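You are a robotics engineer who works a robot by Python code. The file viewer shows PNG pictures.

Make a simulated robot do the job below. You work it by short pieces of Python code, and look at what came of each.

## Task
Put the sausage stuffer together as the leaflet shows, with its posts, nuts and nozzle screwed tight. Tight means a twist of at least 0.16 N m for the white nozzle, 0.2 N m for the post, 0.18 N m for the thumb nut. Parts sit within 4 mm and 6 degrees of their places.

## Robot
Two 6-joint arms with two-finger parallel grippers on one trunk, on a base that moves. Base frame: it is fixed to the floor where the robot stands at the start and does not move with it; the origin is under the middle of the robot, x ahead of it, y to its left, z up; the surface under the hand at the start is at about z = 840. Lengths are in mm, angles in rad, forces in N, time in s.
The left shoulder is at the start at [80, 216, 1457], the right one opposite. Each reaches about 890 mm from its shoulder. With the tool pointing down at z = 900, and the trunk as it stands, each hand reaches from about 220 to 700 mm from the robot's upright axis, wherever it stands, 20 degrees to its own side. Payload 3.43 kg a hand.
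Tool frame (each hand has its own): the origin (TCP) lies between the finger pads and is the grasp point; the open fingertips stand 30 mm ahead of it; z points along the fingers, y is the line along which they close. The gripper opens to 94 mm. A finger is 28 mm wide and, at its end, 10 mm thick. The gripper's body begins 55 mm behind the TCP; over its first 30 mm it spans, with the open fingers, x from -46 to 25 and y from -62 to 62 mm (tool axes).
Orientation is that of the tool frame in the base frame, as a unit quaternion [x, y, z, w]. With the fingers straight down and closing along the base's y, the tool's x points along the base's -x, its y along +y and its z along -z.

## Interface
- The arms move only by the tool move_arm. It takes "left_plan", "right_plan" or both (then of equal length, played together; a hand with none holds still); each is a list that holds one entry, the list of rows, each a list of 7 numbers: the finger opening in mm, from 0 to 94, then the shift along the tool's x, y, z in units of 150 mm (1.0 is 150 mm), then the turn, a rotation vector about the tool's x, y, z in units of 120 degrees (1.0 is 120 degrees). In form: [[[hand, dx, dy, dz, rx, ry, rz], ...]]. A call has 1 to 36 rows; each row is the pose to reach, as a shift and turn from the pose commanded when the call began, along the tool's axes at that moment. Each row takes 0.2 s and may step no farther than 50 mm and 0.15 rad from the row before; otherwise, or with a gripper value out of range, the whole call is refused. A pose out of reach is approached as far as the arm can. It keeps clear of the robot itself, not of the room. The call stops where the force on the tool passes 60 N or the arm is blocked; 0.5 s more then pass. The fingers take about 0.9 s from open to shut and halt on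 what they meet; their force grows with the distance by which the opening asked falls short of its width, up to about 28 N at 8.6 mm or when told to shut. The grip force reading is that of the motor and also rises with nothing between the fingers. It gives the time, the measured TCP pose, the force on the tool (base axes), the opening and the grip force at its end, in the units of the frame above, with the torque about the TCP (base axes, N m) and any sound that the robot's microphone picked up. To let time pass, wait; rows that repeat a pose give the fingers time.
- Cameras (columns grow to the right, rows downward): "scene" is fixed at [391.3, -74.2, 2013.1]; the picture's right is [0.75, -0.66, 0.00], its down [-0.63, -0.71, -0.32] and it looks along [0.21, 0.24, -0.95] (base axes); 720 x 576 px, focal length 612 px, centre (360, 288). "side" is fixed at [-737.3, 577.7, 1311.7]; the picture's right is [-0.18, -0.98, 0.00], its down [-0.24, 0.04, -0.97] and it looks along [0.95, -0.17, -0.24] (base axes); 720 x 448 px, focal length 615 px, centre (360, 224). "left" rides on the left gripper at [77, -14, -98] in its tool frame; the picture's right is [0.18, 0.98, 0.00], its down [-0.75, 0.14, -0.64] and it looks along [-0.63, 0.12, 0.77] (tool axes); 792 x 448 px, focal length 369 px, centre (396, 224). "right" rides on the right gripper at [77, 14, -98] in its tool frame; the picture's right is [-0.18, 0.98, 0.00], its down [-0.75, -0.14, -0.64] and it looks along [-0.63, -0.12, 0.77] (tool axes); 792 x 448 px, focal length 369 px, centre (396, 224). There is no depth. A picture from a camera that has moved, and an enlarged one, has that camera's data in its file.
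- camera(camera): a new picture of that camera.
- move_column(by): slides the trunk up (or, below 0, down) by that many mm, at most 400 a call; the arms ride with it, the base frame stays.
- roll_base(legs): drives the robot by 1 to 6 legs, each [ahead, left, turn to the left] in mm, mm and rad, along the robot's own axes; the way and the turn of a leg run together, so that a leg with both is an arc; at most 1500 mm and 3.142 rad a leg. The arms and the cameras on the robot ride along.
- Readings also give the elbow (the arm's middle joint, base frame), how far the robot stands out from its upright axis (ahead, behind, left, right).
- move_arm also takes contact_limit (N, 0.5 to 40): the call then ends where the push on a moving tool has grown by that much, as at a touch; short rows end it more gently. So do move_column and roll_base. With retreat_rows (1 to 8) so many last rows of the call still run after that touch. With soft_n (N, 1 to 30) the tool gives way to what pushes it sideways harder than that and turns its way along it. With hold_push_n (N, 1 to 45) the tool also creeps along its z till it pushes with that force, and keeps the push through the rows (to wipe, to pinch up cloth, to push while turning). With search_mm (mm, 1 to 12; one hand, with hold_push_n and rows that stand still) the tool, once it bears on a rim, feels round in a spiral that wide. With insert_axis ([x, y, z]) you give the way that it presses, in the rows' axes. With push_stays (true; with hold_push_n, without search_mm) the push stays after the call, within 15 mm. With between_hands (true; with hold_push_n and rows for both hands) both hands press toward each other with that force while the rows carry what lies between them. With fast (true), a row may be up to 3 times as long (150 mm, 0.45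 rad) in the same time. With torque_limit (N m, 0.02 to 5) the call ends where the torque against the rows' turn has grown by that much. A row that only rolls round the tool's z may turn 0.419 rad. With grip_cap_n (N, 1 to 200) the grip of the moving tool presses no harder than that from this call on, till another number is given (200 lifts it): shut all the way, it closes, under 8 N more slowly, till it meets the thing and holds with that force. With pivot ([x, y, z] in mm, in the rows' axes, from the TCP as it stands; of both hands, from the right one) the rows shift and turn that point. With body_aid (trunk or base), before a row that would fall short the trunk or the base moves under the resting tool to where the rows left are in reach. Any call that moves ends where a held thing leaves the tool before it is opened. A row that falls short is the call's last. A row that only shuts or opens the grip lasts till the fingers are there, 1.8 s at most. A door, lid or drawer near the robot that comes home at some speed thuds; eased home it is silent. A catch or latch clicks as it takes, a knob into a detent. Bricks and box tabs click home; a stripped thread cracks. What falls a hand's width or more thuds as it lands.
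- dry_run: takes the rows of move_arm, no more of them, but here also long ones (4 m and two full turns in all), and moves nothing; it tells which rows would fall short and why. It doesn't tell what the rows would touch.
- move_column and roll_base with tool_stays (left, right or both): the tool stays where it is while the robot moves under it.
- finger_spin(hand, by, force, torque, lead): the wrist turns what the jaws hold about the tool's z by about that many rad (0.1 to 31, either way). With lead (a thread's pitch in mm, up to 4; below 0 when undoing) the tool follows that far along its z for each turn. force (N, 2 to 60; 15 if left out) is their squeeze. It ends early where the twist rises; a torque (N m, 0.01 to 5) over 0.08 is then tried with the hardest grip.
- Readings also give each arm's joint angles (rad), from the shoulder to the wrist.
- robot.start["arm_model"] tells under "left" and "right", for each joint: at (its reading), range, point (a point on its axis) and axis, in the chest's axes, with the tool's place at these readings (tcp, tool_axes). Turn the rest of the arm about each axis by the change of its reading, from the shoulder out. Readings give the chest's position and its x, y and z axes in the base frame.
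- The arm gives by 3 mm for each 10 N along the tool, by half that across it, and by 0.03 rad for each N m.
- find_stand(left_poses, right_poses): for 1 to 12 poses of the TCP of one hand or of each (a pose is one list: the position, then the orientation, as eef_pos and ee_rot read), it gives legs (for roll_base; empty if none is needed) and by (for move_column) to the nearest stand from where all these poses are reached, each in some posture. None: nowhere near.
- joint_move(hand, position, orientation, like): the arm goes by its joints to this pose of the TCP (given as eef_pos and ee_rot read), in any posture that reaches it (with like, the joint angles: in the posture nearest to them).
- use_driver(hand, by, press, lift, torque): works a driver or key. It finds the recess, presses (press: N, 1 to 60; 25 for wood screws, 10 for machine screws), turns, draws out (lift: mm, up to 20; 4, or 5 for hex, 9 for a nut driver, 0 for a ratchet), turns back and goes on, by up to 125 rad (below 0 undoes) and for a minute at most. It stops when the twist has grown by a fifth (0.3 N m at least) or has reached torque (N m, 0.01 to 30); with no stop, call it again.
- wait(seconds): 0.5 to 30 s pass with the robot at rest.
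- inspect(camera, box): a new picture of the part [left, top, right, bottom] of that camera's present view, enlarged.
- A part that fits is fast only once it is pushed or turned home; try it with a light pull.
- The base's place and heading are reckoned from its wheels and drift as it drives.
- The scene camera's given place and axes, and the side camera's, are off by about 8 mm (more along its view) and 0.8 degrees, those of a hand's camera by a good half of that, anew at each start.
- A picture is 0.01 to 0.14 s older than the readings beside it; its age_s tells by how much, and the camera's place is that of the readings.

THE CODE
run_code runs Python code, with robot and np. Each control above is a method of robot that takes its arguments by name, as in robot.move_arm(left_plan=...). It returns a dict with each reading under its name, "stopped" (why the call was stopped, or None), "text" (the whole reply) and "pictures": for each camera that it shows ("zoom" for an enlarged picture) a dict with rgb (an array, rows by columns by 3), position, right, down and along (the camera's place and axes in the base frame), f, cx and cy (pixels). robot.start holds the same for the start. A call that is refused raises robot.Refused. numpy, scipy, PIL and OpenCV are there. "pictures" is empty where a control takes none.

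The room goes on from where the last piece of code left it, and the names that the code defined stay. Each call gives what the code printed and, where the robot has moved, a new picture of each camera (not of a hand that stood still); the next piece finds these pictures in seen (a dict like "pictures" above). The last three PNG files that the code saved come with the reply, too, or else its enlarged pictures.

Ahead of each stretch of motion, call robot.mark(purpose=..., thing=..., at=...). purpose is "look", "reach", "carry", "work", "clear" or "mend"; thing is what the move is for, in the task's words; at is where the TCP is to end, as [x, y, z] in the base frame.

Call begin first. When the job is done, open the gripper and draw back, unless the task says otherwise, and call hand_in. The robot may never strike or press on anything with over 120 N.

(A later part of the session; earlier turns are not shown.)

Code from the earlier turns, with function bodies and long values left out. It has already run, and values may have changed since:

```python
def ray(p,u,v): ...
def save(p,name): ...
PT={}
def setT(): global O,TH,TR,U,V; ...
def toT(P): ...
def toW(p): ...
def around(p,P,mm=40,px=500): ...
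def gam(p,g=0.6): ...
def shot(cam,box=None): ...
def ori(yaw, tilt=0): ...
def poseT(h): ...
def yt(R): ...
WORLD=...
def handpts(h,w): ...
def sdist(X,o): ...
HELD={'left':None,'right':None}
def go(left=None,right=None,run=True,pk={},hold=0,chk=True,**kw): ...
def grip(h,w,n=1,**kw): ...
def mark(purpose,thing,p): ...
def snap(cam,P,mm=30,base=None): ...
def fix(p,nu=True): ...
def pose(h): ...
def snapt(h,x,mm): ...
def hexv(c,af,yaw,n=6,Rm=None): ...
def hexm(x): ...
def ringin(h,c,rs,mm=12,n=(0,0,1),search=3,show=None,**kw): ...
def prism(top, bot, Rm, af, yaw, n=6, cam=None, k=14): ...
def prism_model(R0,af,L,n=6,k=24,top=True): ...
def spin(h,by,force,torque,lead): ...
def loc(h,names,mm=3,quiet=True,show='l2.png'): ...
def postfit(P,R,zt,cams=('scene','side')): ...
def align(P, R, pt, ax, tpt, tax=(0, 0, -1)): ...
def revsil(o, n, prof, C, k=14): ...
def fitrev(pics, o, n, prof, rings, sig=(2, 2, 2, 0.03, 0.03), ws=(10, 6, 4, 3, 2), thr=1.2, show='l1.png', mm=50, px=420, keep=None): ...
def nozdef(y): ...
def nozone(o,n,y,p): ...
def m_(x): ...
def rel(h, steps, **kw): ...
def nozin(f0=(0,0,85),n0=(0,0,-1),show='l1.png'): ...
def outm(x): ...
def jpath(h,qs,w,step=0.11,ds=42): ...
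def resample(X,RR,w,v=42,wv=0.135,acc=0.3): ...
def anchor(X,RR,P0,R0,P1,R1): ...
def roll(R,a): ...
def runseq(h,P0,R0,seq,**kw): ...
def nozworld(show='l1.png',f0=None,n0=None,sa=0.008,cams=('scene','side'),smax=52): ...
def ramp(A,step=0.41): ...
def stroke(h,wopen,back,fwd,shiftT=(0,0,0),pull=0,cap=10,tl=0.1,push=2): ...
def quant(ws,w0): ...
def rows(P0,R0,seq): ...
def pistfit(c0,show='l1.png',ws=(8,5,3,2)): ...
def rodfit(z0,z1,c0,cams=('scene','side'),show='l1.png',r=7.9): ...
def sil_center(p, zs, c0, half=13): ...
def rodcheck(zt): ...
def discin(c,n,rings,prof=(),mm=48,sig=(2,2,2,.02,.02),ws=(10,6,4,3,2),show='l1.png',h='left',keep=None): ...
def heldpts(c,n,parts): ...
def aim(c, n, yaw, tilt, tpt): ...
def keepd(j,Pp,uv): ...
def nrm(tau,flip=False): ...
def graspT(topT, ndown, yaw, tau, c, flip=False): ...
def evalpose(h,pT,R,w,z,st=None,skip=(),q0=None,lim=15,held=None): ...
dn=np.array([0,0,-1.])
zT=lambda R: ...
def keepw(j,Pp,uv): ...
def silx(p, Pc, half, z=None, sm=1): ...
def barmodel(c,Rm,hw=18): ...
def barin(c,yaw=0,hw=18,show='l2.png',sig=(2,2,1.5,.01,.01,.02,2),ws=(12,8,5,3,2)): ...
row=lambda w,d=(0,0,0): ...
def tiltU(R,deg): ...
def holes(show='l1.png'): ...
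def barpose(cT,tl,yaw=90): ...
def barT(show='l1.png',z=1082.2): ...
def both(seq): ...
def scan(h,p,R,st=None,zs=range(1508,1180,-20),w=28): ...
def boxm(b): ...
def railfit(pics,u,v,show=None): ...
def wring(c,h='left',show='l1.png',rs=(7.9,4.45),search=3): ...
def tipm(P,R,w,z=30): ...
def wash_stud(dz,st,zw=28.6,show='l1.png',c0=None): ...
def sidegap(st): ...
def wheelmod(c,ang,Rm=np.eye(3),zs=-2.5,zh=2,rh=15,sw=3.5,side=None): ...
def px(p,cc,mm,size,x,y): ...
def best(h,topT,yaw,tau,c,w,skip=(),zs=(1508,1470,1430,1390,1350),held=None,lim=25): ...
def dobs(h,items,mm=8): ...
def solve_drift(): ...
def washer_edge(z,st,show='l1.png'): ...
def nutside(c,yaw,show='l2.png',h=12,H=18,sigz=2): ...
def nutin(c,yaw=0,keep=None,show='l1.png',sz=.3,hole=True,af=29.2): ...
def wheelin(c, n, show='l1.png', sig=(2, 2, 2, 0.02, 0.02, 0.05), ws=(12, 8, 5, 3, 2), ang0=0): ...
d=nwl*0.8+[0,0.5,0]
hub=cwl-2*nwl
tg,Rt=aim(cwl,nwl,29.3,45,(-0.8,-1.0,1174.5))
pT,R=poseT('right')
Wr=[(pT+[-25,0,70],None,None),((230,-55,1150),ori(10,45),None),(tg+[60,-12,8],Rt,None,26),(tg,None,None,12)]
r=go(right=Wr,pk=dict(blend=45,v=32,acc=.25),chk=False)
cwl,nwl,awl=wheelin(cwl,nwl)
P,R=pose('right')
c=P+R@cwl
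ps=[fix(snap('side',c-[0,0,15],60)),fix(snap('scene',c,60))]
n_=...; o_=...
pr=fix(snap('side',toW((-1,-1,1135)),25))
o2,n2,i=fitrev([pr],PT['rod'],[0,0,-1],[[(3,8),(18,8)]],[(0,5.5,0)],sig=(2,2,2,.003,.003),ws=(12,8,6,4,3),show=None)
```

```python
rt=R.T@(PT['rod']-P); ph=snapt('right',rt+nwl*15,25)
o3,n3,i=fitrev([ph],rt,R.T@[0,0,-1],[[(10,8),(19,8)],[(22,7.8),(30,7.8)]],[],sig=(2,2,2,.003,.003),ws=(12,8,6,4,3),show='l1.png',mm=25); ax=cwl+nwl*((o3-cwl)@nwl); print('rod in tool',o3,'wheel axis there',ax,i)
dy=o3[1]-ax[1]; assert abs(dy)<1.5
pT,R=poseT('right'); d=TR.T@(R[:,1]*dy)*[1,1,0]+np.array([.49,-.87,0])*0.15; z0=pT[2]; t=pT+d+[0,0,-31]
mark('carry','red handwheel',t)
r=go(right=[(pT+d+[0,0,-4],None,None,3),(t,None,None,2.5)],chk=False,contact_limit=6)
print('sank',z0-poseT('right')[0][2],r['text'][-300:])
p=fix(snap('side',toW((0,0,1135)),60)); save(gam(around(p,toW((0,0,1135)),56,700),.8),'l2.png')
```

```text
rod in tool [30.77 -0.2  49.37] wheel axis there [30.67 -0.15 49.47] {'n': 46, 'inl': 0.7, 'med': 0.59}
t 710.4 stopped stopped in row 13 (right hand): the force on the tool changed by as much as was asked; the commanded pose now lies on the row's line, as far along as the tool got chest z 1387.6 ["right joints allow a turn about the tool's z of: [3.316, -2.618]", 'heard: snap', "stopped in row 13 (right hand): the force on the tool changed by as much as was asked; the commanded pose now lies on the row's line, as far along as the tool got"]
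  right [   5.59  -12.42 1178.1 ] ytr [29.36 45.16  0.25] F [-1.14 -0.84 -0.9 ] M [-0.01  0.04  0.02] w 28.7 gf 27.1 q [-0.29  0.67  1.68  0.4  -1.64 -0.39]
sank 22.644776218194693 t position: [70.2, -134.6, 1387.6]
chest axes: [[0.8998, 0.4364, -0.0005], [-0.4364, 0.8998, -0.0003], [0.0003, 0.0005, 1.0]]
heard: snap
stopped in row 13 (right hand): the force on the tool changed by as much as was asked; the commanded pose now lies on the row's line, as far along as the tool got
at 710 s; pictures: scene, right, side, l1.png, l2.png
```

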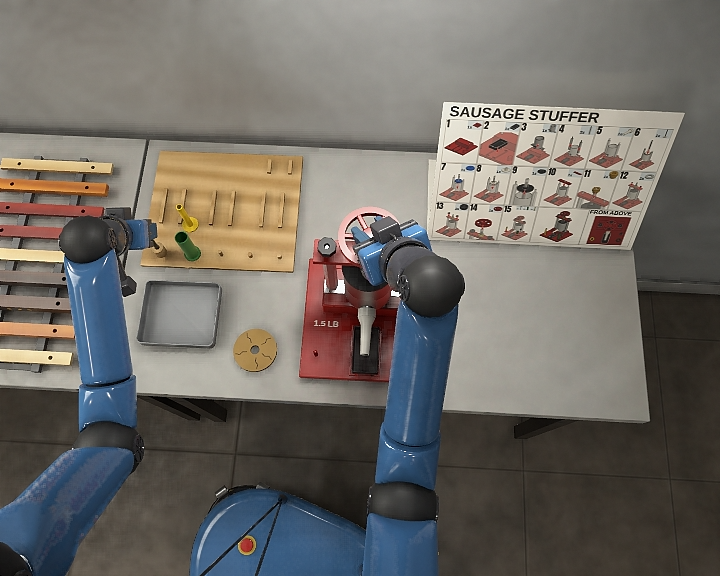

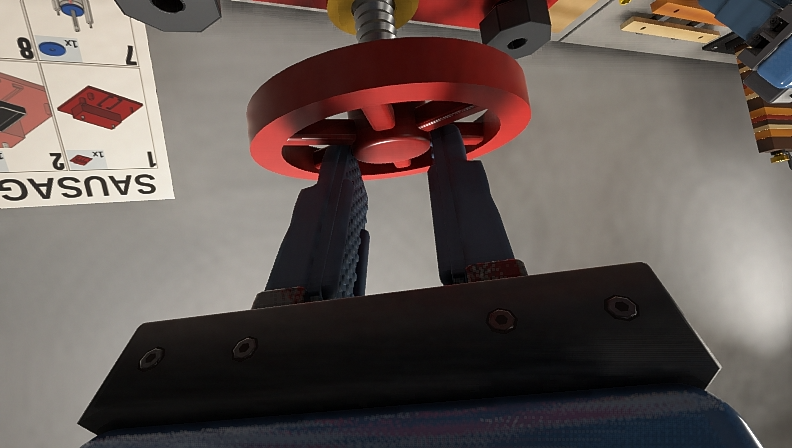

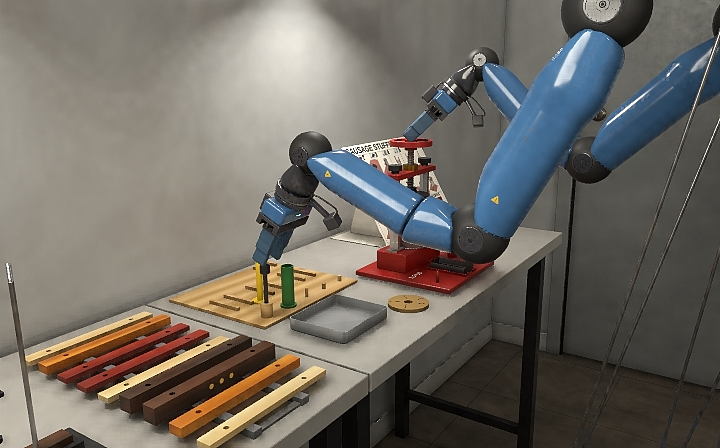

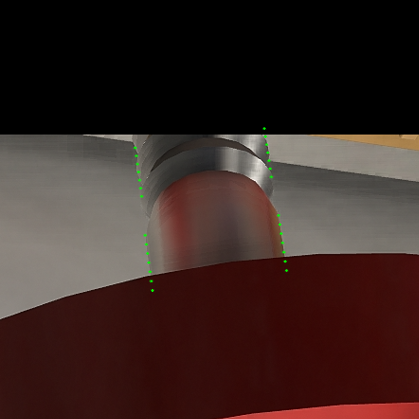

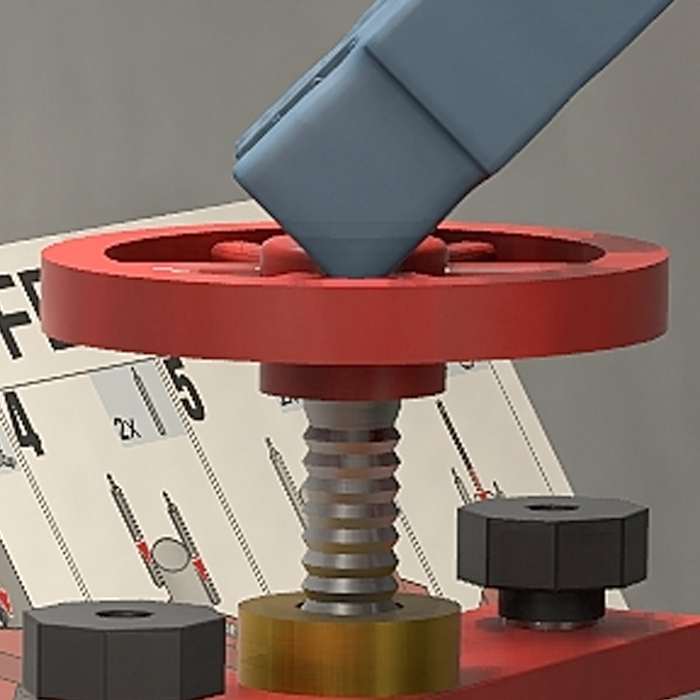

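```python
def wheelz():
    P,R=pose('right'); c=P+R@cwl; p=fix(snap('side',c-[0,0,15],60))
    o_,n_,i=fitrev([p],np.r_[toW((-.9,-1.2,0))[:2],c[2]-1],dn,[],[(0,50,0),(0,40,0),(12,50,1),(22,15,1)],sig=(.3,.3,2,.01,.01),show=None); return toT(o_).round(2),(TR.T@n_).round(3)
print(wheelz()); pT,R=poseT('right'); z0=pT[2]
mark('work','red handwheel',pT)
r=go(right=[(pT+[0,0,-3],None,None,1.5)],chk=False,hold=2); print('press',r.get('right_mean force'),wheelz())
pT2,R=poseT('right')
r=go(right=[(pT2+[0,0,4.6],None,None,2)],chk=False,hold=2); print('pull',r.get('right_mean force'),wheelz())
save(np.zeros((8,8,3),np.uint8),'l1.png')
```

```text
(array([  -0.97,   -1.01, 1150.7 ]), array([-0., -0., -1.]))
t 711.5 stopped None chest z 1389.3 ["right joints allow a turn about the tool's z of: [3.316, -2.618]"]
  right [   5.61  -11.29 1177.2 ] ytr [29.27 45.62  0.08] F [-0.64 -0.49  5.3 ] M [-0.03  0.06  0.  ] w 28.7 gf 26.7 q [-0.29  0.66  1.68  0.4  -1.63 -0.4 ]
press [-1.51, 1.0, 4.97] (array([  -0.89,   -1.14, 1150.46]), array([-0., -0., -1.]))
t 712.6 stopped None chest z 1390.1 ["right joints allow a turn about the tool's z of: [3.316, -2.618]"]
  right [   5.76  -11.01 1177.3 ] ytr [29.48 45.26  0.12] F [-1.42 -1.12  0.9 ] M [-0.01  0.05  0.02] w 28.7 gf 26.8 q [-0.29  0.67  1.68  0.4  -1.63 -0.39]
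pull [-1.08, 0.59, 0.94] (array([  -0.9 ,   -1.12, 1150.57]), array([-0., -0., -1.]))
at 713 s; pictures: scene, side, l1.png
```

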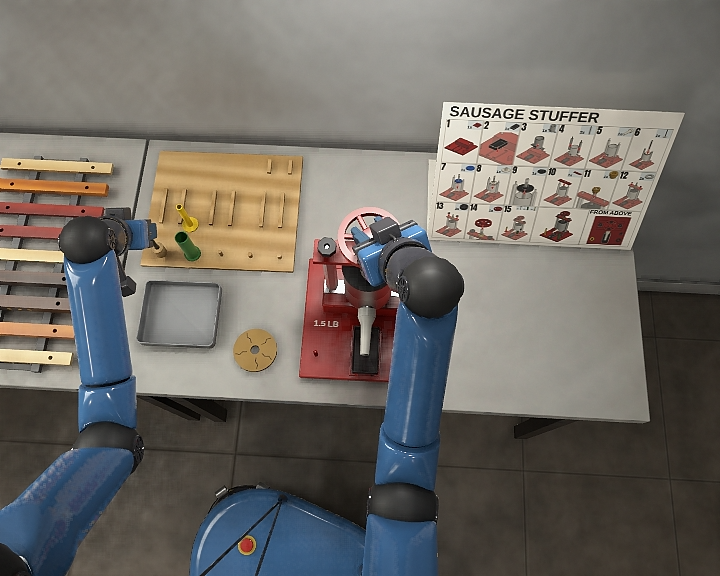

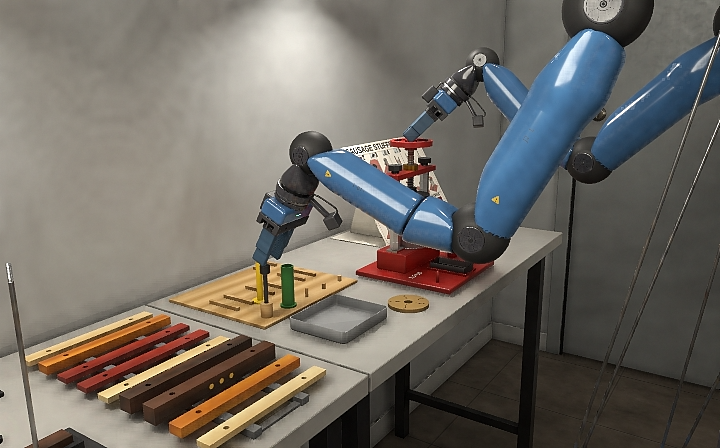

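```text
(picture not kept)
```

```python
pT2,R=poseT('right')
r=go(right=[(pT2+[0,0,4.5],None,None,2)],chk=False,hold=2); print('pull',r.get('right_mean force'),wheelz())
p=fix(snap('side',toW((0,0,1135)),60)); save(gam(around(p,toW((0,0,1135)),56,700),.8),'l2.png')
```

```text
t 713.7 stopped None chest z 1388.5 ["right joints allow a turn about the tool's z of: [3.316, -2.618]"]
  right [   5.06  -10.57 1180.8 ] ytr [29.32 45.1   0.16] F [-0.07  0.21 -6.8 ] M [-0.05 -0.05  0.  ] w 28.7 gf 27.3 q [-0.29  0.67  1.68  0.39 -1.64 -0.39]
pull [0.12, -0.34, -6.76] (array([  -1.56,   -0.45, 1152.46]), array([-0., -0., -1.]))
at 714 s; pictures: scene, side, l2.png
```

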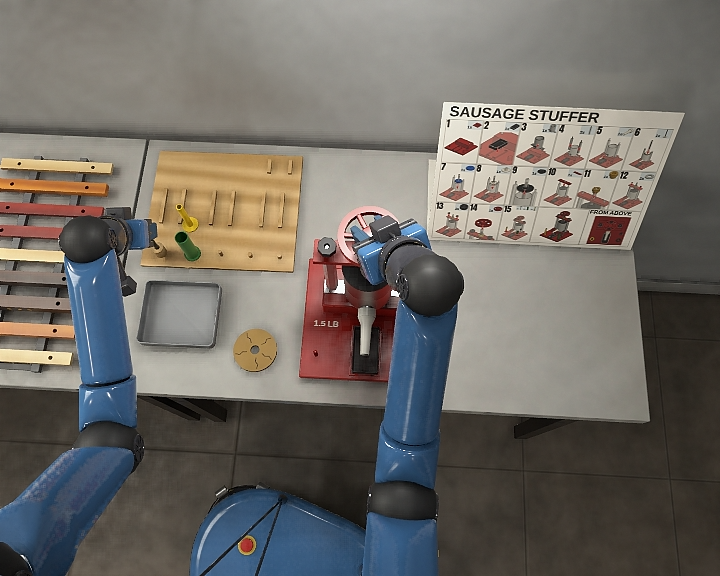

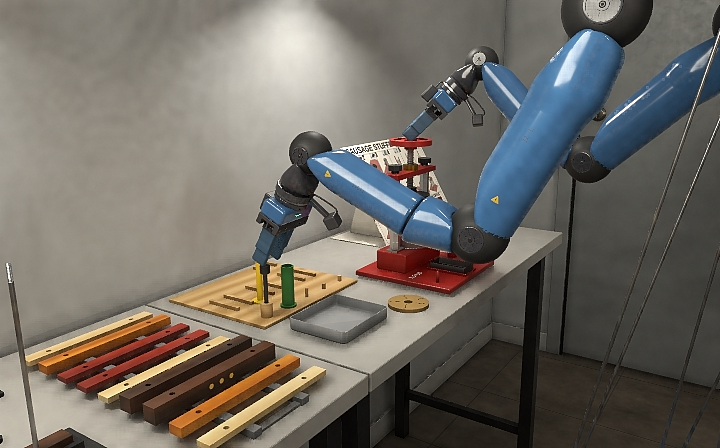

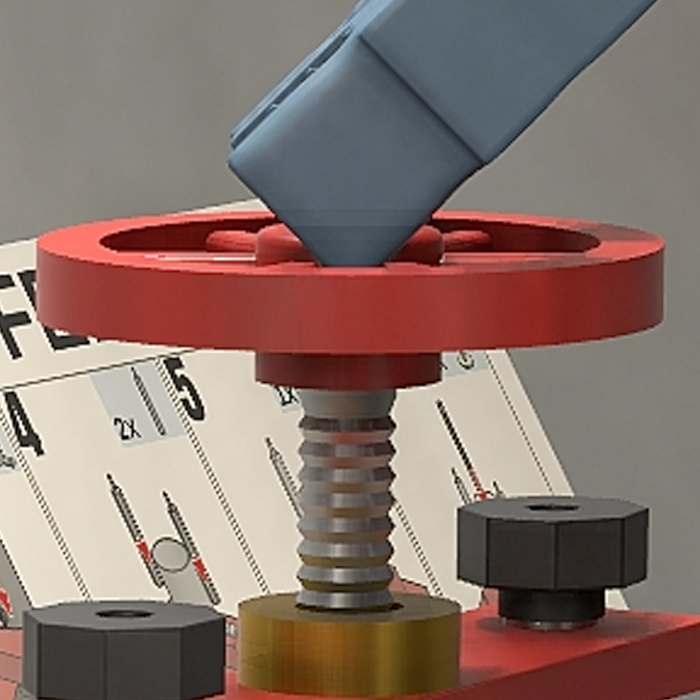

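```python
pT,R=poseT('right')
mark('clear','red handwheel',pT)
r=go(right=[(pT+[0.4,-0.4,-4.6],None,None,2)],chk=False)
r=grip('right',40); HELD['right']=None
print(wheelz())
WORLD['wheel']=('c',-1,-1,50,1138.5,1150.6); WORLD['wheelh']=('c',-1,-1,15,1128.5,1152.6)
p=fix(snap('side',toW((0,0,1088)),25))
o_,n_,i=fitrev([p],toW((-1,-.5,1094)),dn,[[(1,17.9),(11,17.9)]],[(0,17.9,0),(12,17.9,1)],sig=(.3,.3,2,.01,.01),show='l1.png',mm=26,px=600); print('bush top',toT(o_),i)
for tl in(60,70):
    n=nrm(tl)
    for z in(1084.5,):
        pT_,R_=graspT((-1,-.5,z),dn,4,tl,np.array([13,0,29.5])); print('bush',tl,evalpose('right',pT_,R_,46,1389,lim=30))
    pT_,R_=graspT((-1,-3,1025),dn,4,tl,np.array([14,0,30.5])); print('lid',tl,evalpose('right',pT_,R_,46,1389,lim=30))
```

```text
t 714.8 stopped None chest z 1389.7 ["right joints allow a turn about the tool's z of: [3.316, -2.618]"]
  right [   6.1   -11.79 1177.4 ] ytr [29.37 45.37  0.09] F [-1.05  0.65 -1.7 ] M [ 0.03 -0.    0.03] w 28.7 gf 27.0 q [-0.29  0.67  1.68  0.39 -1.63 -0.39]
t 715.5 stopped None chest z 1389.6 ["right joints allow a turn about the tool's z of: [3.316, -2.618]"]
  right [   7.07  -12.8  1176.7 ] ytr [29.29 45.54  0.15] F [-0.7   0.43 -0.4 ] M [ 0.03  0.04 -0.04] w 40.0 gf 0.1 q [-0.29  0.66  1.68  0.4  -1.63 -0.4 ]
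(array([  -1.85,   -0.15, 1150.52]), array([-0., -0., -1.]))
bush top [  -0.94   -0.56 1093.86] {'n': 118, 'inl': 0.86, 'med': 0.21}
bush 60 (np.float64(0.0), np.float64(0.77), array([-0.43,  0.37,  1.8 , -0.01, -1.12,  0.01]), {'postR': 29.7, 'postL': 28.0, 'rod': 14.9, 'bar': 1.4, 'bush': 5.0, 'nutL': 19.8, 'nutR': 19.5, 'wheel': -1.5, 'wheelh': 12.3})
lid 60 (np.float64(0.0), np.float64(0.86), array([-0.43,  0.3 ,  1.71, -0.01, -0.96,  0.01]), {'cyl': 5.5, 'postR': 22.0, 'psR': 29.6, 'postL': 22.9, 'rod': 14.9, 'lid': 0.2, 'lidh': 6.9, 'bar': 1.4, 'bush': 19.1, 'nutL': 27.2, 'nutR': 25.3, 'wheel': 14.4})
bush 70 (np.float64(0.0), np.float64(0.76), array([-0.43,  0.28,  1.81, -0.01, -0.87,  0.01]), {'postR': 29.7, 'postL': 28.0, 'rod': 14.9, 'bar': 1.4, 'bush': 5.0, 'nutL': 19.8, 'nutR': 20.1, 'wheel': 8.7, 'wheelh': 15.3})
lid 70 (np.float64(0.0), np.float64(0.87), array([-0.43,  0.22,  1.7 , -0.01, -0.7 ,  0.01]), {'cyl': 5.4, 'postR': 23.7, 'postL': 24.0, 'rod': 14.9, 'lid': 0.2, 'lidh': 6.9, 'bar': 7.8, 'bush': 24.3, 'nutR': 29.2})
at 716 s; pictures: scene, right, side, l1.png
```

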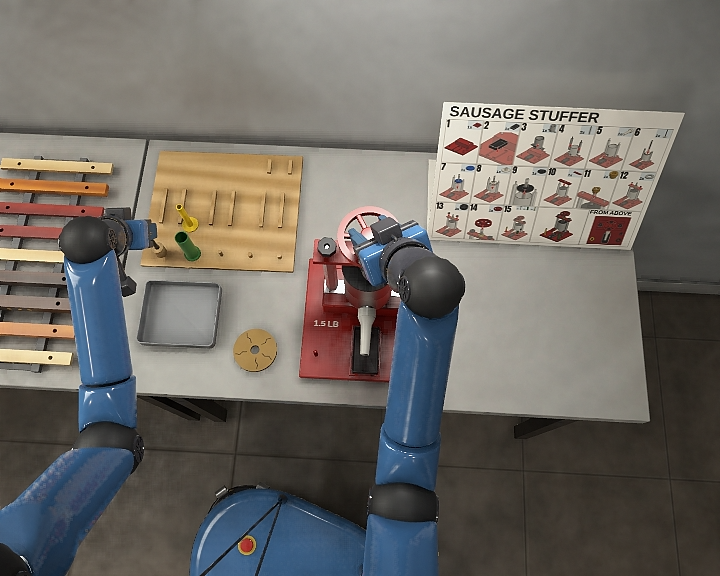

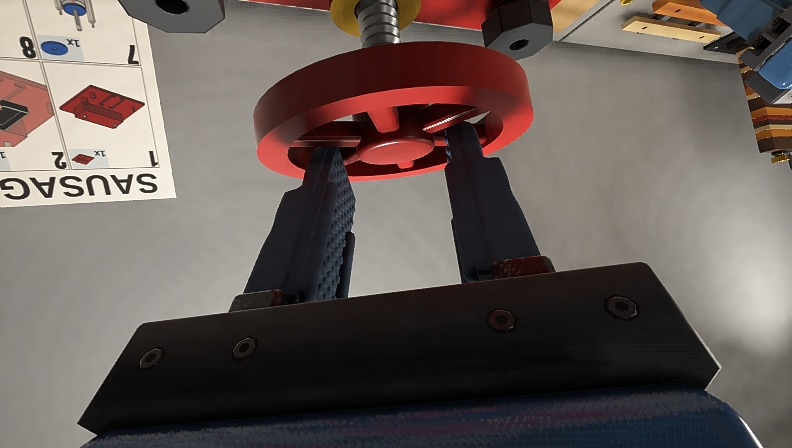

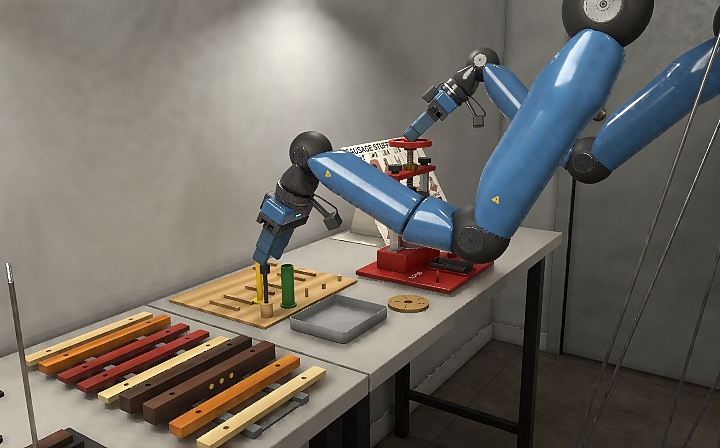

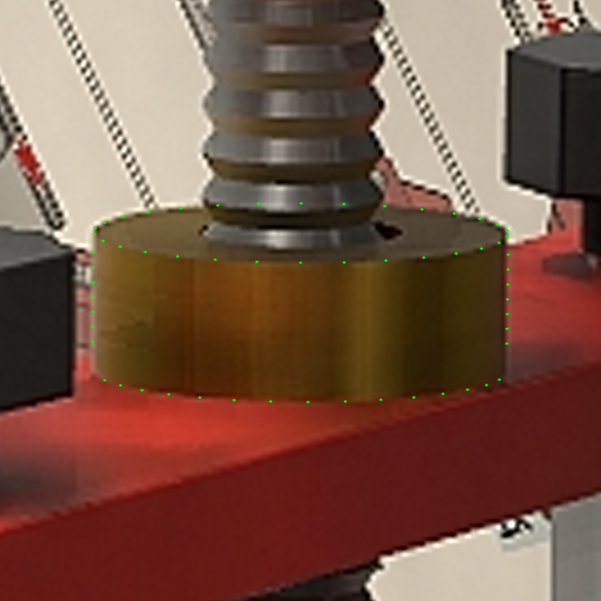

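```python
gBu,RBu=graspT((-1,2.0,1085.5),dn,4,70,np.array([14,0,30.5])); pT,R=poseT('right'); fw=np.array([-np.sin(np.radians(4)),np.cos(np.radians(4)),0])
Wr=[(pT-zT(R)*22+[0,0,8],None,None,14),(pT+[14,-75,14],ori(16,56),46),(gBu-fw*72+[0,0,3],RBu,50),(gBu,None,None,16)]
s=go(right=Wr,run=False,pk=dict(blend=22,v=36))
```

```text
right 13 rows; ikerr 0.0 margins [1.44 1.29 0.45 2.45 0.31 2.61] qend [-0.43  0.29  1.81 -0.01 -0.87  0.01] near {'rod': (13.4, 0), 'wheel': (0.8, 0), 'wheelh': (4.1, 0), 'bar': (3.7, 12), 'bush': (6.8, 12)}
every row is in reach
at 716 s; pictures: scene, side
```

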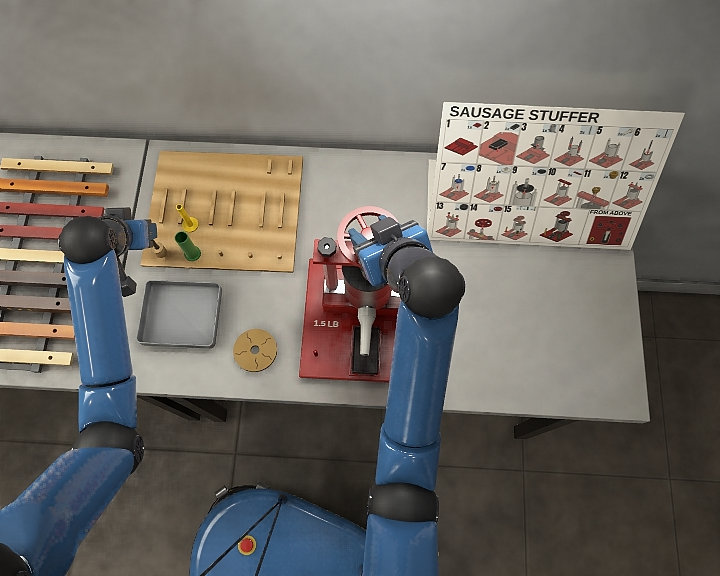

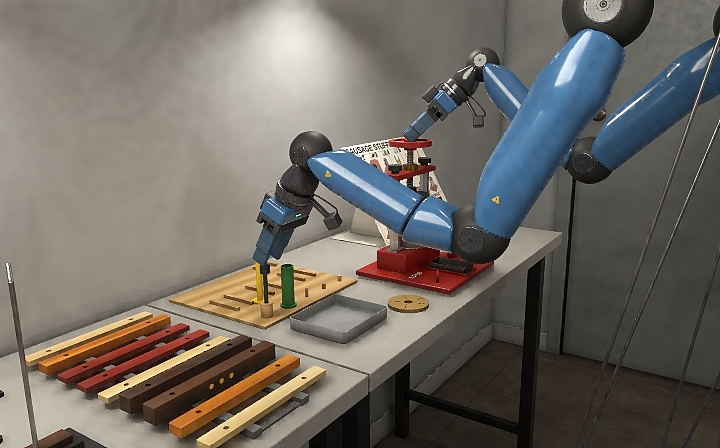

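```python
Wr=[(pT-zT(R)*22+[0,0,8],None,None,14),(pT+[14,-82,14],ori(16,56),46),(gBu-fw*76+[0,0,3],RBu,50),(gBu-fw*52+[0,0,2],None,None,16)]
s=go(right=Wr,run=False,pk=dict(blend=22,v=36))
dmin=[round(float(sdist(toT(P_+handpts('right',w_)@R_.T),WORLD['wheel']).min()),1) for P_,R_,w_ in s['right']]; print(dmin)
assert min(dmin[1:])>7
mark('reach','brass bush',gBu)
r=go(right=Wr,pk=dict(blend=22,v=36),chk=False)
P,R=pose('right'); c0=R.T@(toW((-.94,-.56,1093.86))-P); print(c0)
p=fix(snap('side',toW((0,-25,1110)),60)); save(gam(around(p,toW((0,-25,1110)),60,700),.8),'l2.png')
```

```text
right 11 rows; ikerr 0.0 margins [1.44 1.27 0.44 2.45 0.3  2.61] qend [-0.43  0.16  1.99 -0.01 -0.93  0.01] near {'rod': (12.8, 0), 'wheel': (0.0, 0), 'wheelh': (3.7, 0)}
every row is in reach
[0.0, 10.4, 17.3, 16.9, 19.2, 25.8, 16.8, 21.1, 26.5, 23.1, 21.6]
t 718.2 stopped None chest z 1389.6 ["right joints allow a turn about the tool's z of: [2.967, -2.967]"]
  right [   3.66  -74.48 1111.5 ] ytr [ 4.01 69.7   0.01] F [ 0.7  -0.43 -0.4 ] M [-0.01 -0.01  0.04] w 49.5 gf 0.0 q [-0.43  0.16  2.   -0.02 -0.94  0.01]
[-9.13 -0.56 75.22]
at 718 s; pictures: scene, right, side, l2.png
```

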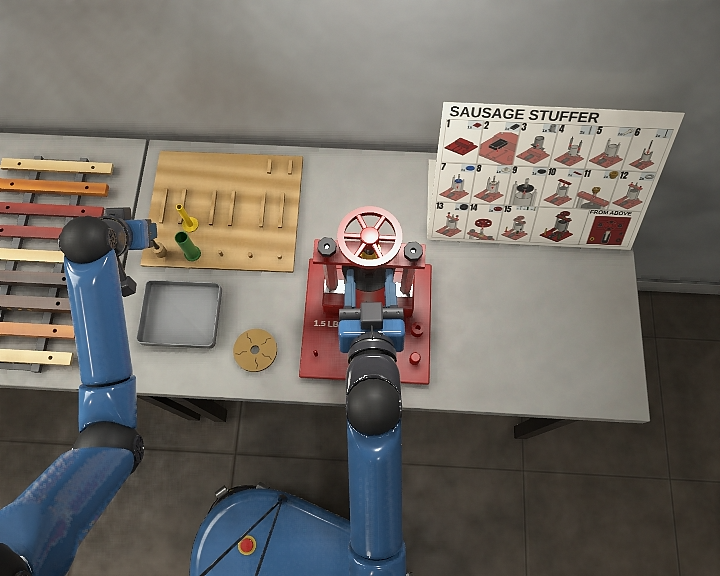

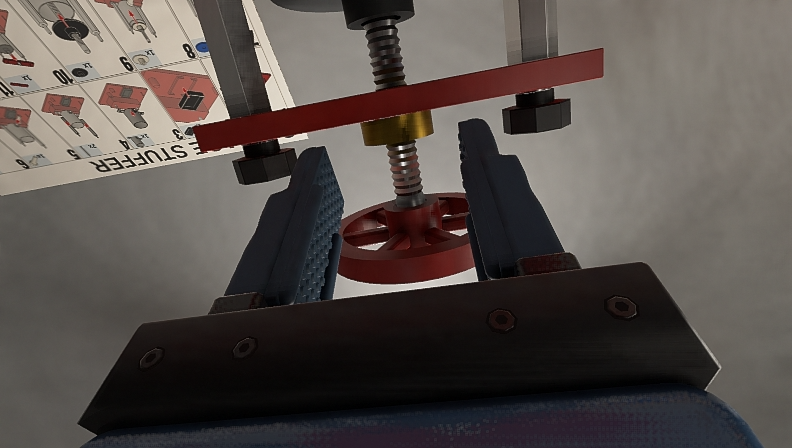

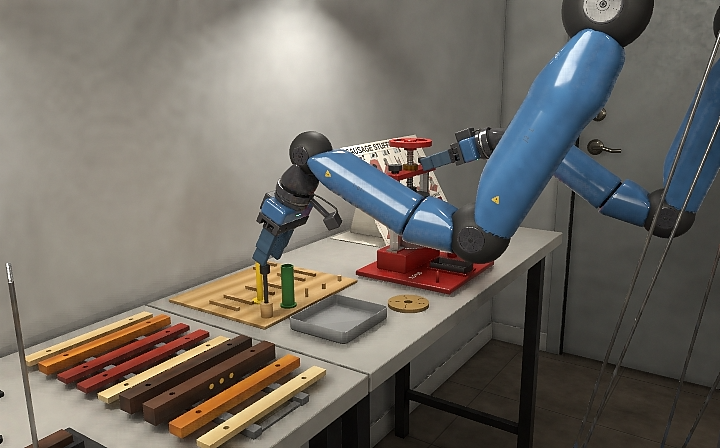

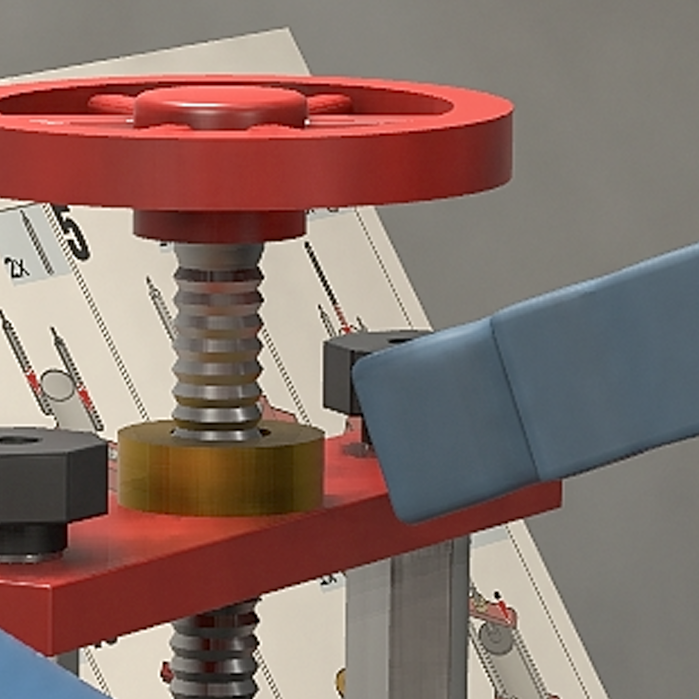

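```python
q=around(p,toW((0,-25,1110)),60,700); o=toT(q['position']); d=TR.T@ray(q,406,524); X=o+d*((-29-o[0])/d[0]); print('corner seen',X,'pred',toT(P+R@np.array([13.3,31,29.5])))
dz=X[2]-toT(P+R@np.array([13.3,31,29.5]))[2]; assert abs(dz)<3
t=gBu+[0,0,-dz]
r=go(right=[(t,None,46,6)],chk=False,contact_limit=5)
assert r['stopped'] is None
r=grip('right',20,grip_cap_n=24)
pT,R=poseT('right'); mark('work','brass bush',pT)
r=go(right=[(pT+[0,0,-7.5],None,None,2.5)],chk=False,contact_limit=16,hold=1)
p=fix(snap('side',toW((0,-10,1100)),45)); save(gam(around(p,toW((0,-10,1100)),45,600),.8),'l2.png')
```

```text
corner seen [ -29.    -51.82 1086.  ] pred [ -28.85  -53.33 1088.72]
t 721.0 stopped None chest z 1389.6 ["right joints allow a turn about the tool's z of: [2.967, -2.967]"]
  right [   1.68  -23.04 1113.2 ] ytr [ 4.19 69.63  0.07] F [-1.13 -0.13 -0.2 ] M [-0.01  0.    0.  ] w 45.8 gf 0.1 q [-0.43  0.29  1.82 -0.01 -0.9   0.01]
t 722.0 stopped None chest z 1389.6 ["right joints allow a turn about the tool's z of: [2.967, -2.967]"]
  right [   1.61  -23.25 1112.8 ] ytr [ 3.99 69.78 -0.03] F [-1.21 -0.34  1.7 ] M [ 0.03 -0.   -0.02] w 32.9 gf 21.8 q [-0.43  0.29  1.82 -0.01 -0.9   0.01]
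t 723.2 stopped None chest z 1388.8 ["right joints allow a turn about the tool's z of: [2.967, -2.967]"]
  right [   0.89  -23.95 1111.7 ] ytr [ 3.82 70.92 -0.14] F [ 1.35  0.62 11.1 ] M [ 0.18 -0.02  0.  ] w 32.9 gf 22.1 q [-0.43  0.28  1.81 -0.02 -0.86  0.01]
at 723 s; pictures: scene, right, side, l2.png
```

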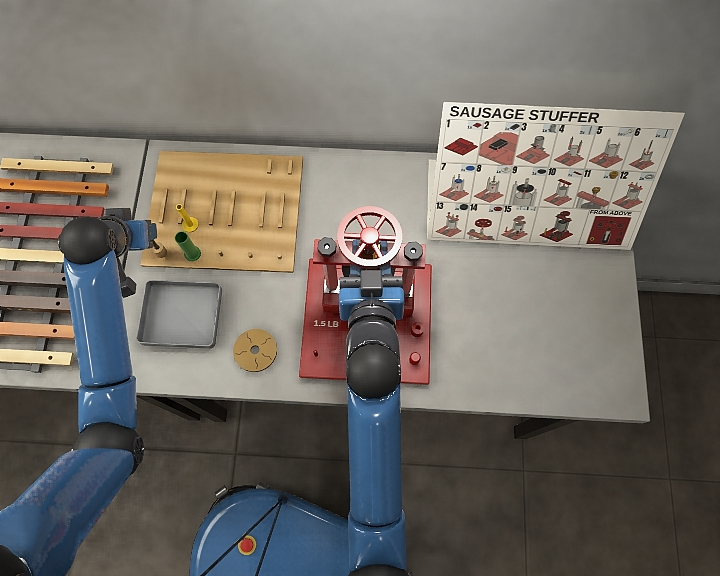

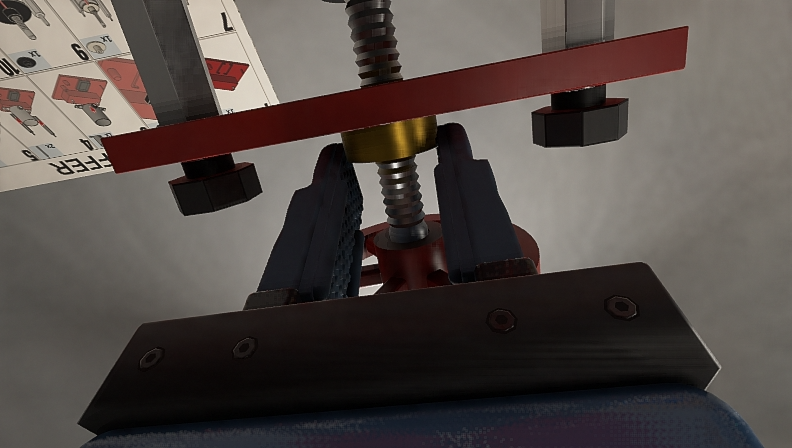

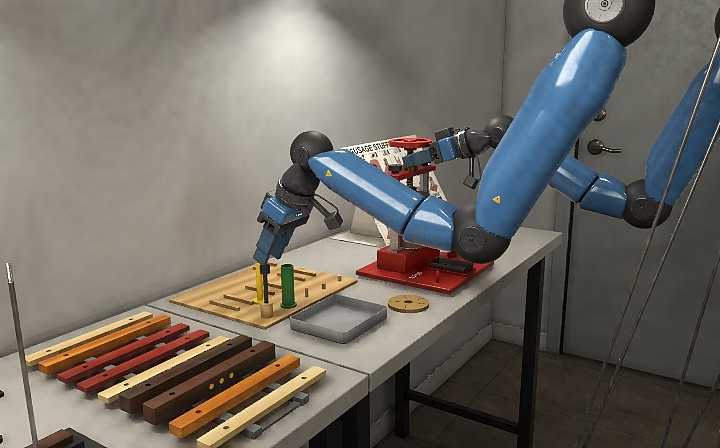

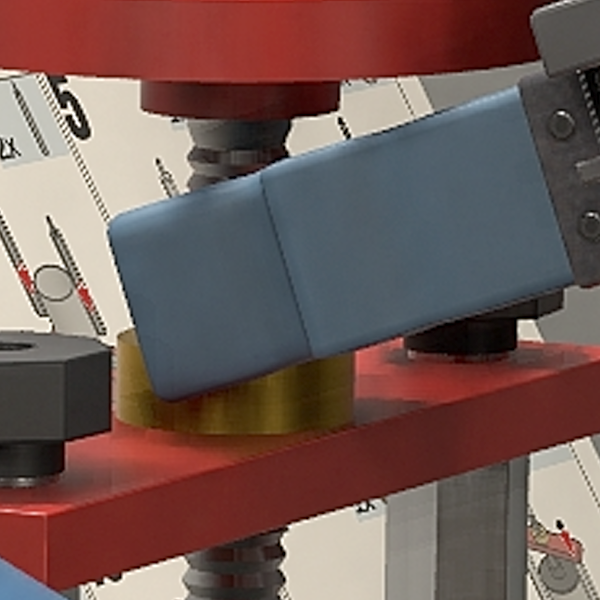

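```python
print(poseT('right')[0], poseT('left')[0])
print(WORLD.keys())
print(HELD)
```

```text
[   1.03  -23.5  1111.76] [-429.15   54.13  992.23]
dict_keys(['table', 'wall', 'plate', 'block', 'ypeg', 'gpeg', 'sock', 'board', 'gtray', 'old', 'xylo', 'xrod', 'tamp', 'grn', 'grnf', 'yel', 'yelf', 'wpeg', 'leaf0', 'leaf1', 'leaf2', 'leaf3', 'leaf4', 'leaf5', 'tray', 'cyl', 'ears', 'postR', 'psR', 'peg1', 'peg2', 'postL', 'psL', 'nozzle', 'collar', 'rod', 'rail0', 'rail1', 'rail2', 'rail3', 'rail4', 'rail5', 'lid', 'lidh', 'bar', 'bush', 'nutL', 'nutR', 'wheel', 'wheelh'])
{'left': None, 'right': None}
at 723 s; pictures: none, as the robot has not moved
```

```python
import os,glob
print(os.getcwd(), sorted(glob.glob('*.png')))
print({k:v for k,v in WORLD.items() if k.startswith('leaf')})
b=shot('scene'); save(b['rgb'],'l1.png')
```

```text
/workdir/runs/start0 ['base.png', 'board.png', 'l1.png', 'l2.png', 'l3.png', 'leaf.png']
{'leaf0': ('b', 112, 540, 133, 345, 838.3, 883.3), 'leaf1': ('b', 112, 540, 157, 345, 838.3, 928.3), 'leaf2': ('b', 112, 540, 181, 345, 838.3, 973.3), 'leaf3': ('b', 112, 540, 205, 345, 838.3, 1018.3), 'leaf4': ('b', 112, 540, 229, 345, 838.3, 1063.3), 'leaf5': ('b', 112, 540, 253, 345, 838.3, 1108.3)}
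at 723 s; pictures: l1.png
```

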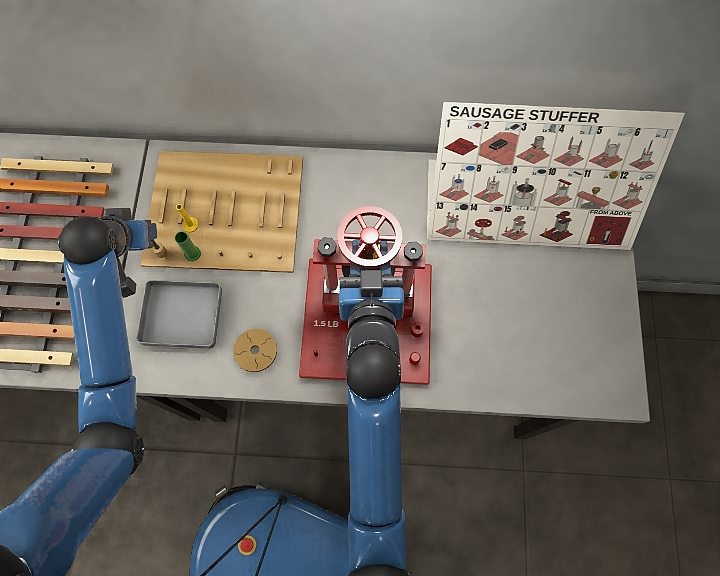

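View /workdir/runs/start0/leaf.png

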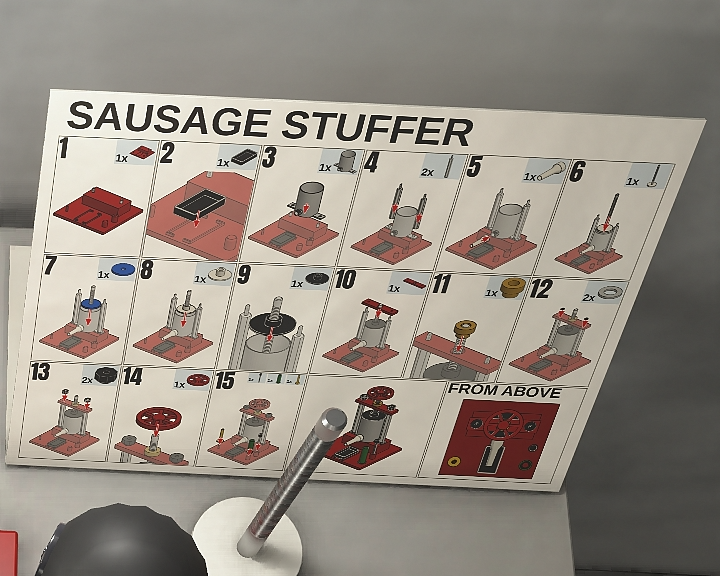

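```python
a=shot('scene',[490,170,650,260]); save(a,'l1.png')
a=shot('scene',[430,150,550,246]); save(a,'l2.png')
a=shot('side'); save(a,'l3.png')
```

```text
at 723 s; pictures: l1.png, l2.png, l3.png
```

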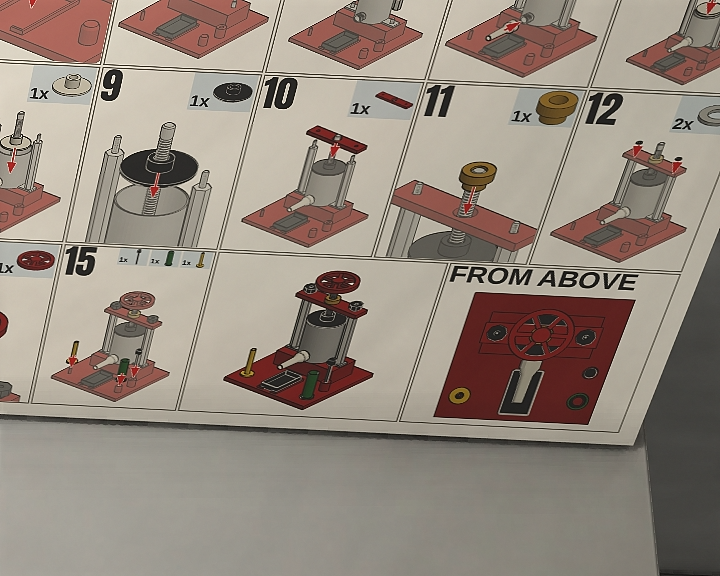

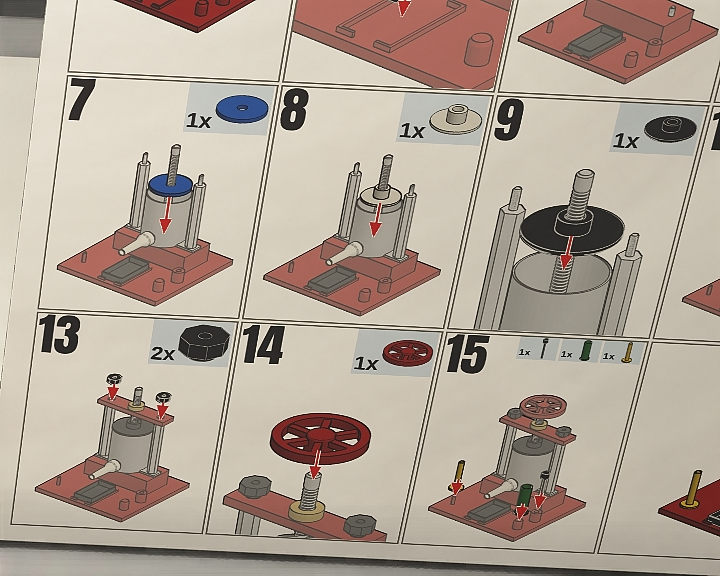

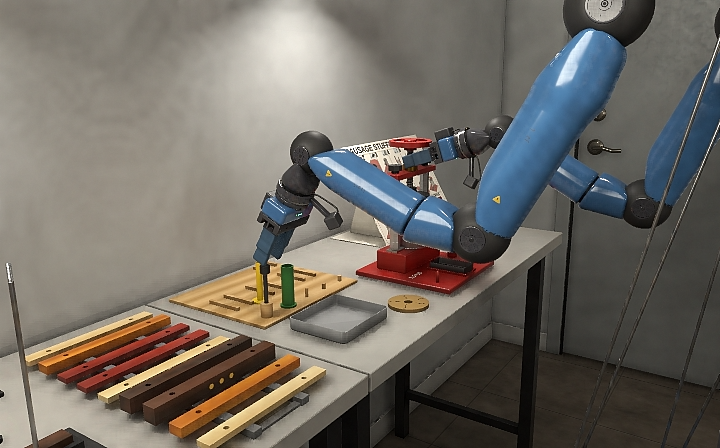

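```python
P,R=poseT('right'); print(P,yt(pose('right')[1]),fw)
Rr=pose('right')[1]
pL,RL=graspT((-1,-3,1025),dn,4,70,np.array([14,0,30.5])); print(pL,yt(RL))
print(evalpose('right',pL,RL,46,1389))
def tl(vT): return Rr.T@(TR@np.array(vT,float))
print(TR, tl([0,0,7]))
mark('clear','bush',P-60*fw)
u=np.array([0,0,7.])
steps=[(20,*tl(u*0.5)),(20,*tl(u)),(48,*tl(u)),(48,*tl(u)),(48,*tl(u)),(48,*tl(u-6*fw)),(48,*tl(u-20*fw)),(48,*tl(u-40*fw)),(47,*tl(u-55*fw)),(46,*tl(u-62*fw))]
print(np.round(steps,1))
```

```text
[   1.03  -23.5  1111.76] [ 3.97 70.92 -0.17] [-0.07  1.    0.  ]
[   0.67  -26.81 1048.59] [ 4. 70. -0.]
(np.float64(0.0), np.float64(0.88), array([-0.43,  0.23,  1.69, -0.02, -0.7 ,  0.02]), {'cyl': 5.4, 'rod': 14.9, 'lid': 0.2, 'lidh': 6.9, 'bar': 7.8})
[[ 0.71  0.7   0.  ]
 [-0.7   0.71  0.  ]
 [ 0.    0.    1.  ]] [-6.62 -0.02 -2.29]
[[ 20.   -3.3  -0.   -1.1]
 [ 20.   -6.6  -0.   -2.3]
 [ 48.   -6.6  -0.   -2.3]
 [ 48.   -6.6  -0.   -2.3]
 [ 48.   -6.6  -0.   -2.3]
 [ 48.   -4.7  -0.   -8. ]
 [ 48.   -0.1  -0.  -21.2]
 [ 48.    6.5  -0.  -40.1]
 [ 47.   11.4  -0.1 -54.3]
 [ 46.   13.7  -0.1 -60.9]]
at 723 s; pictures: none, as the robot has not moved
```

```python
r=rel('right',steps,contact_limit=25) if False else rel('right',steps)
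seq=go(right=[((4,-78,1068),RL,46),(pL+[0,0,7],RL,46,25)],run=False,pk=dict(blend=25))
a=fix(snap('side',toW((0,0,1080)),110)); save(a,'l1.png')
```

```text
t 726.3 stopped None chest z 1388.1 ["right joints allow a turn about the tool's z of: [2.967, -2.967]"]
  right [   3.55  -85.86 1112.2 ] ytr [ 3.93 69.74 -0.12] F [0.15 0.42 0.1 ] M [0.03 0.01 0.04] w 45.3 gf 0.0 q [-0.44  0.14  2.04 -0.02 -0.95  0.02]
right 6 rows; ikerr 0.0 margins [1.43 1.27 0.54 2.84 1.07 2.98] qend [-0.43  0.23  1.72 -0.02 -0.73  0.02] near {'lid': (7.2, 5), 'bar': (1.2, 5), 'cyl': (12.4, 5), 'rod': (14.9, 4), 'lidh': (6.9, 5)}
every row is in reach
at 726 s; pictures: scene, right, side, l1.png
```

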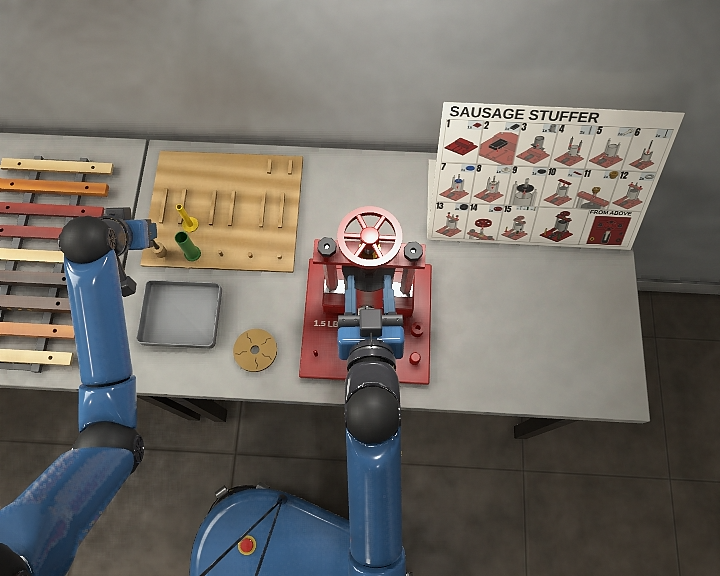

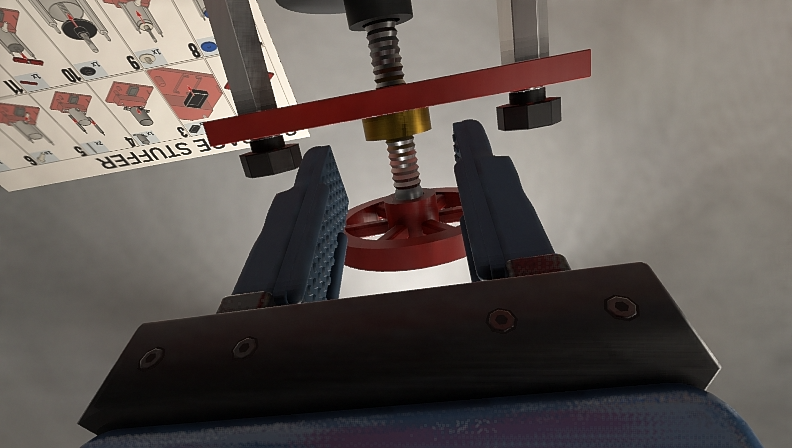

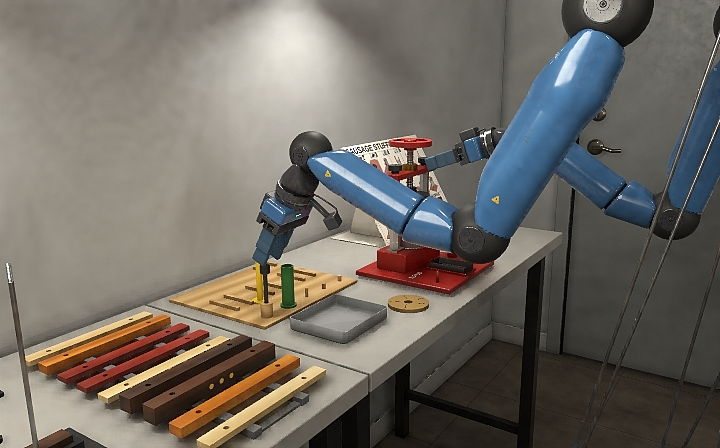

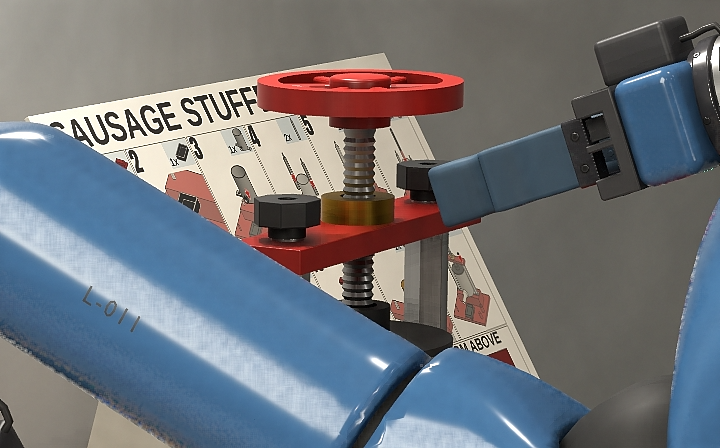

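```python
print(WORLD['lid'],WORLD['lidh'],WORLD['bar'],WORLD['cyl'])
for y in (-8,-12,-15):
    pL,RL=graspT((-0.5,y,1025),dn,4,70,np.array([14,0,30.5]))
    print(y,pL,evalpose('right',pL+[0,0,6],RL,44,1388),evalpose('right',pL,RL,44,1388)[-1])
pL,RL=graspT((-0.5,-12,1025),dn,4,70,np.array([14,0,30.5]))
seq=go(right=[((3.5,-82,1058),RL,44),(pL+[0,0,6],RL,44,25)],run=False,pk=dict(blend=22))
```

```text
('c', -1, -0.85, 47, 1019, 1025) ('c', -1, -0.85, 16, 1019, 1041) ('b', -93, 91, -20, 20, 1070, 1082) ('c', -1, -0.85, 45.5, 900, 1019.8)
-8 [   1.17  -31.81 1048.59] (np.float64(0.0), np.float64(0.83), array([-0.43,  0.21,  1.74, -0.02, -0.73,  0.02]), {'cyl': 11.4, 'rod': 13.9, 'lid': 6.2, 'lidh': 6.4, 'bar': 4.0}) {'cyl': 5.4, 'rod': 13.9, 'lid': 0.2, 'lidh': 6.2, 'bar': 9.8}
-12 [   1.17  -35.81 1048.59] (np.float64(0.0), np.float64(0.81), array([-0.43,  0.2 ,  1.75, -0.02, -0.73,  0.02]), {'cyl': 11.4, 'rod': 13.9, 'lid': 6.2, 'lidh': 7.3, 'bar': 5.5}) {'cyl': 5.4, 'rod': 13.9, 'lid': 0.2, 'lidh': 6.6, 'bar': 10.7}
-15 [   1.17  -38.81 1048.59] (np.float64(0.0), np.float64(0.8), array([-0.43,  0.19,  1.76, -0.02, -0.73,  0.02]), {'cyl': 11.4, 'rod': 14.1, 'lid': 6.2, 'lidh': 8.3, 'bar': 6.2}) {'cyl': 5.4, 'rod': 14.1, 'lid': 0.2, 'lidh': 7.2, 'bar': 11.9}
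right 6 rows; ikerr 0.0 margins [1.43 1.25 0.54 2.84 1.07 2.98] qend [-0.43  0.2   1.75 -0.02 -0.73  0.02] near {'cyl': (11.4, 5), 'lid': (6.2, 5), 'bar': (5.5, 5), 'rod': (13.9, 5), 'lidh': (7.3, 5)}
every row is in reach
at 726 s; pictures: scene, side
```

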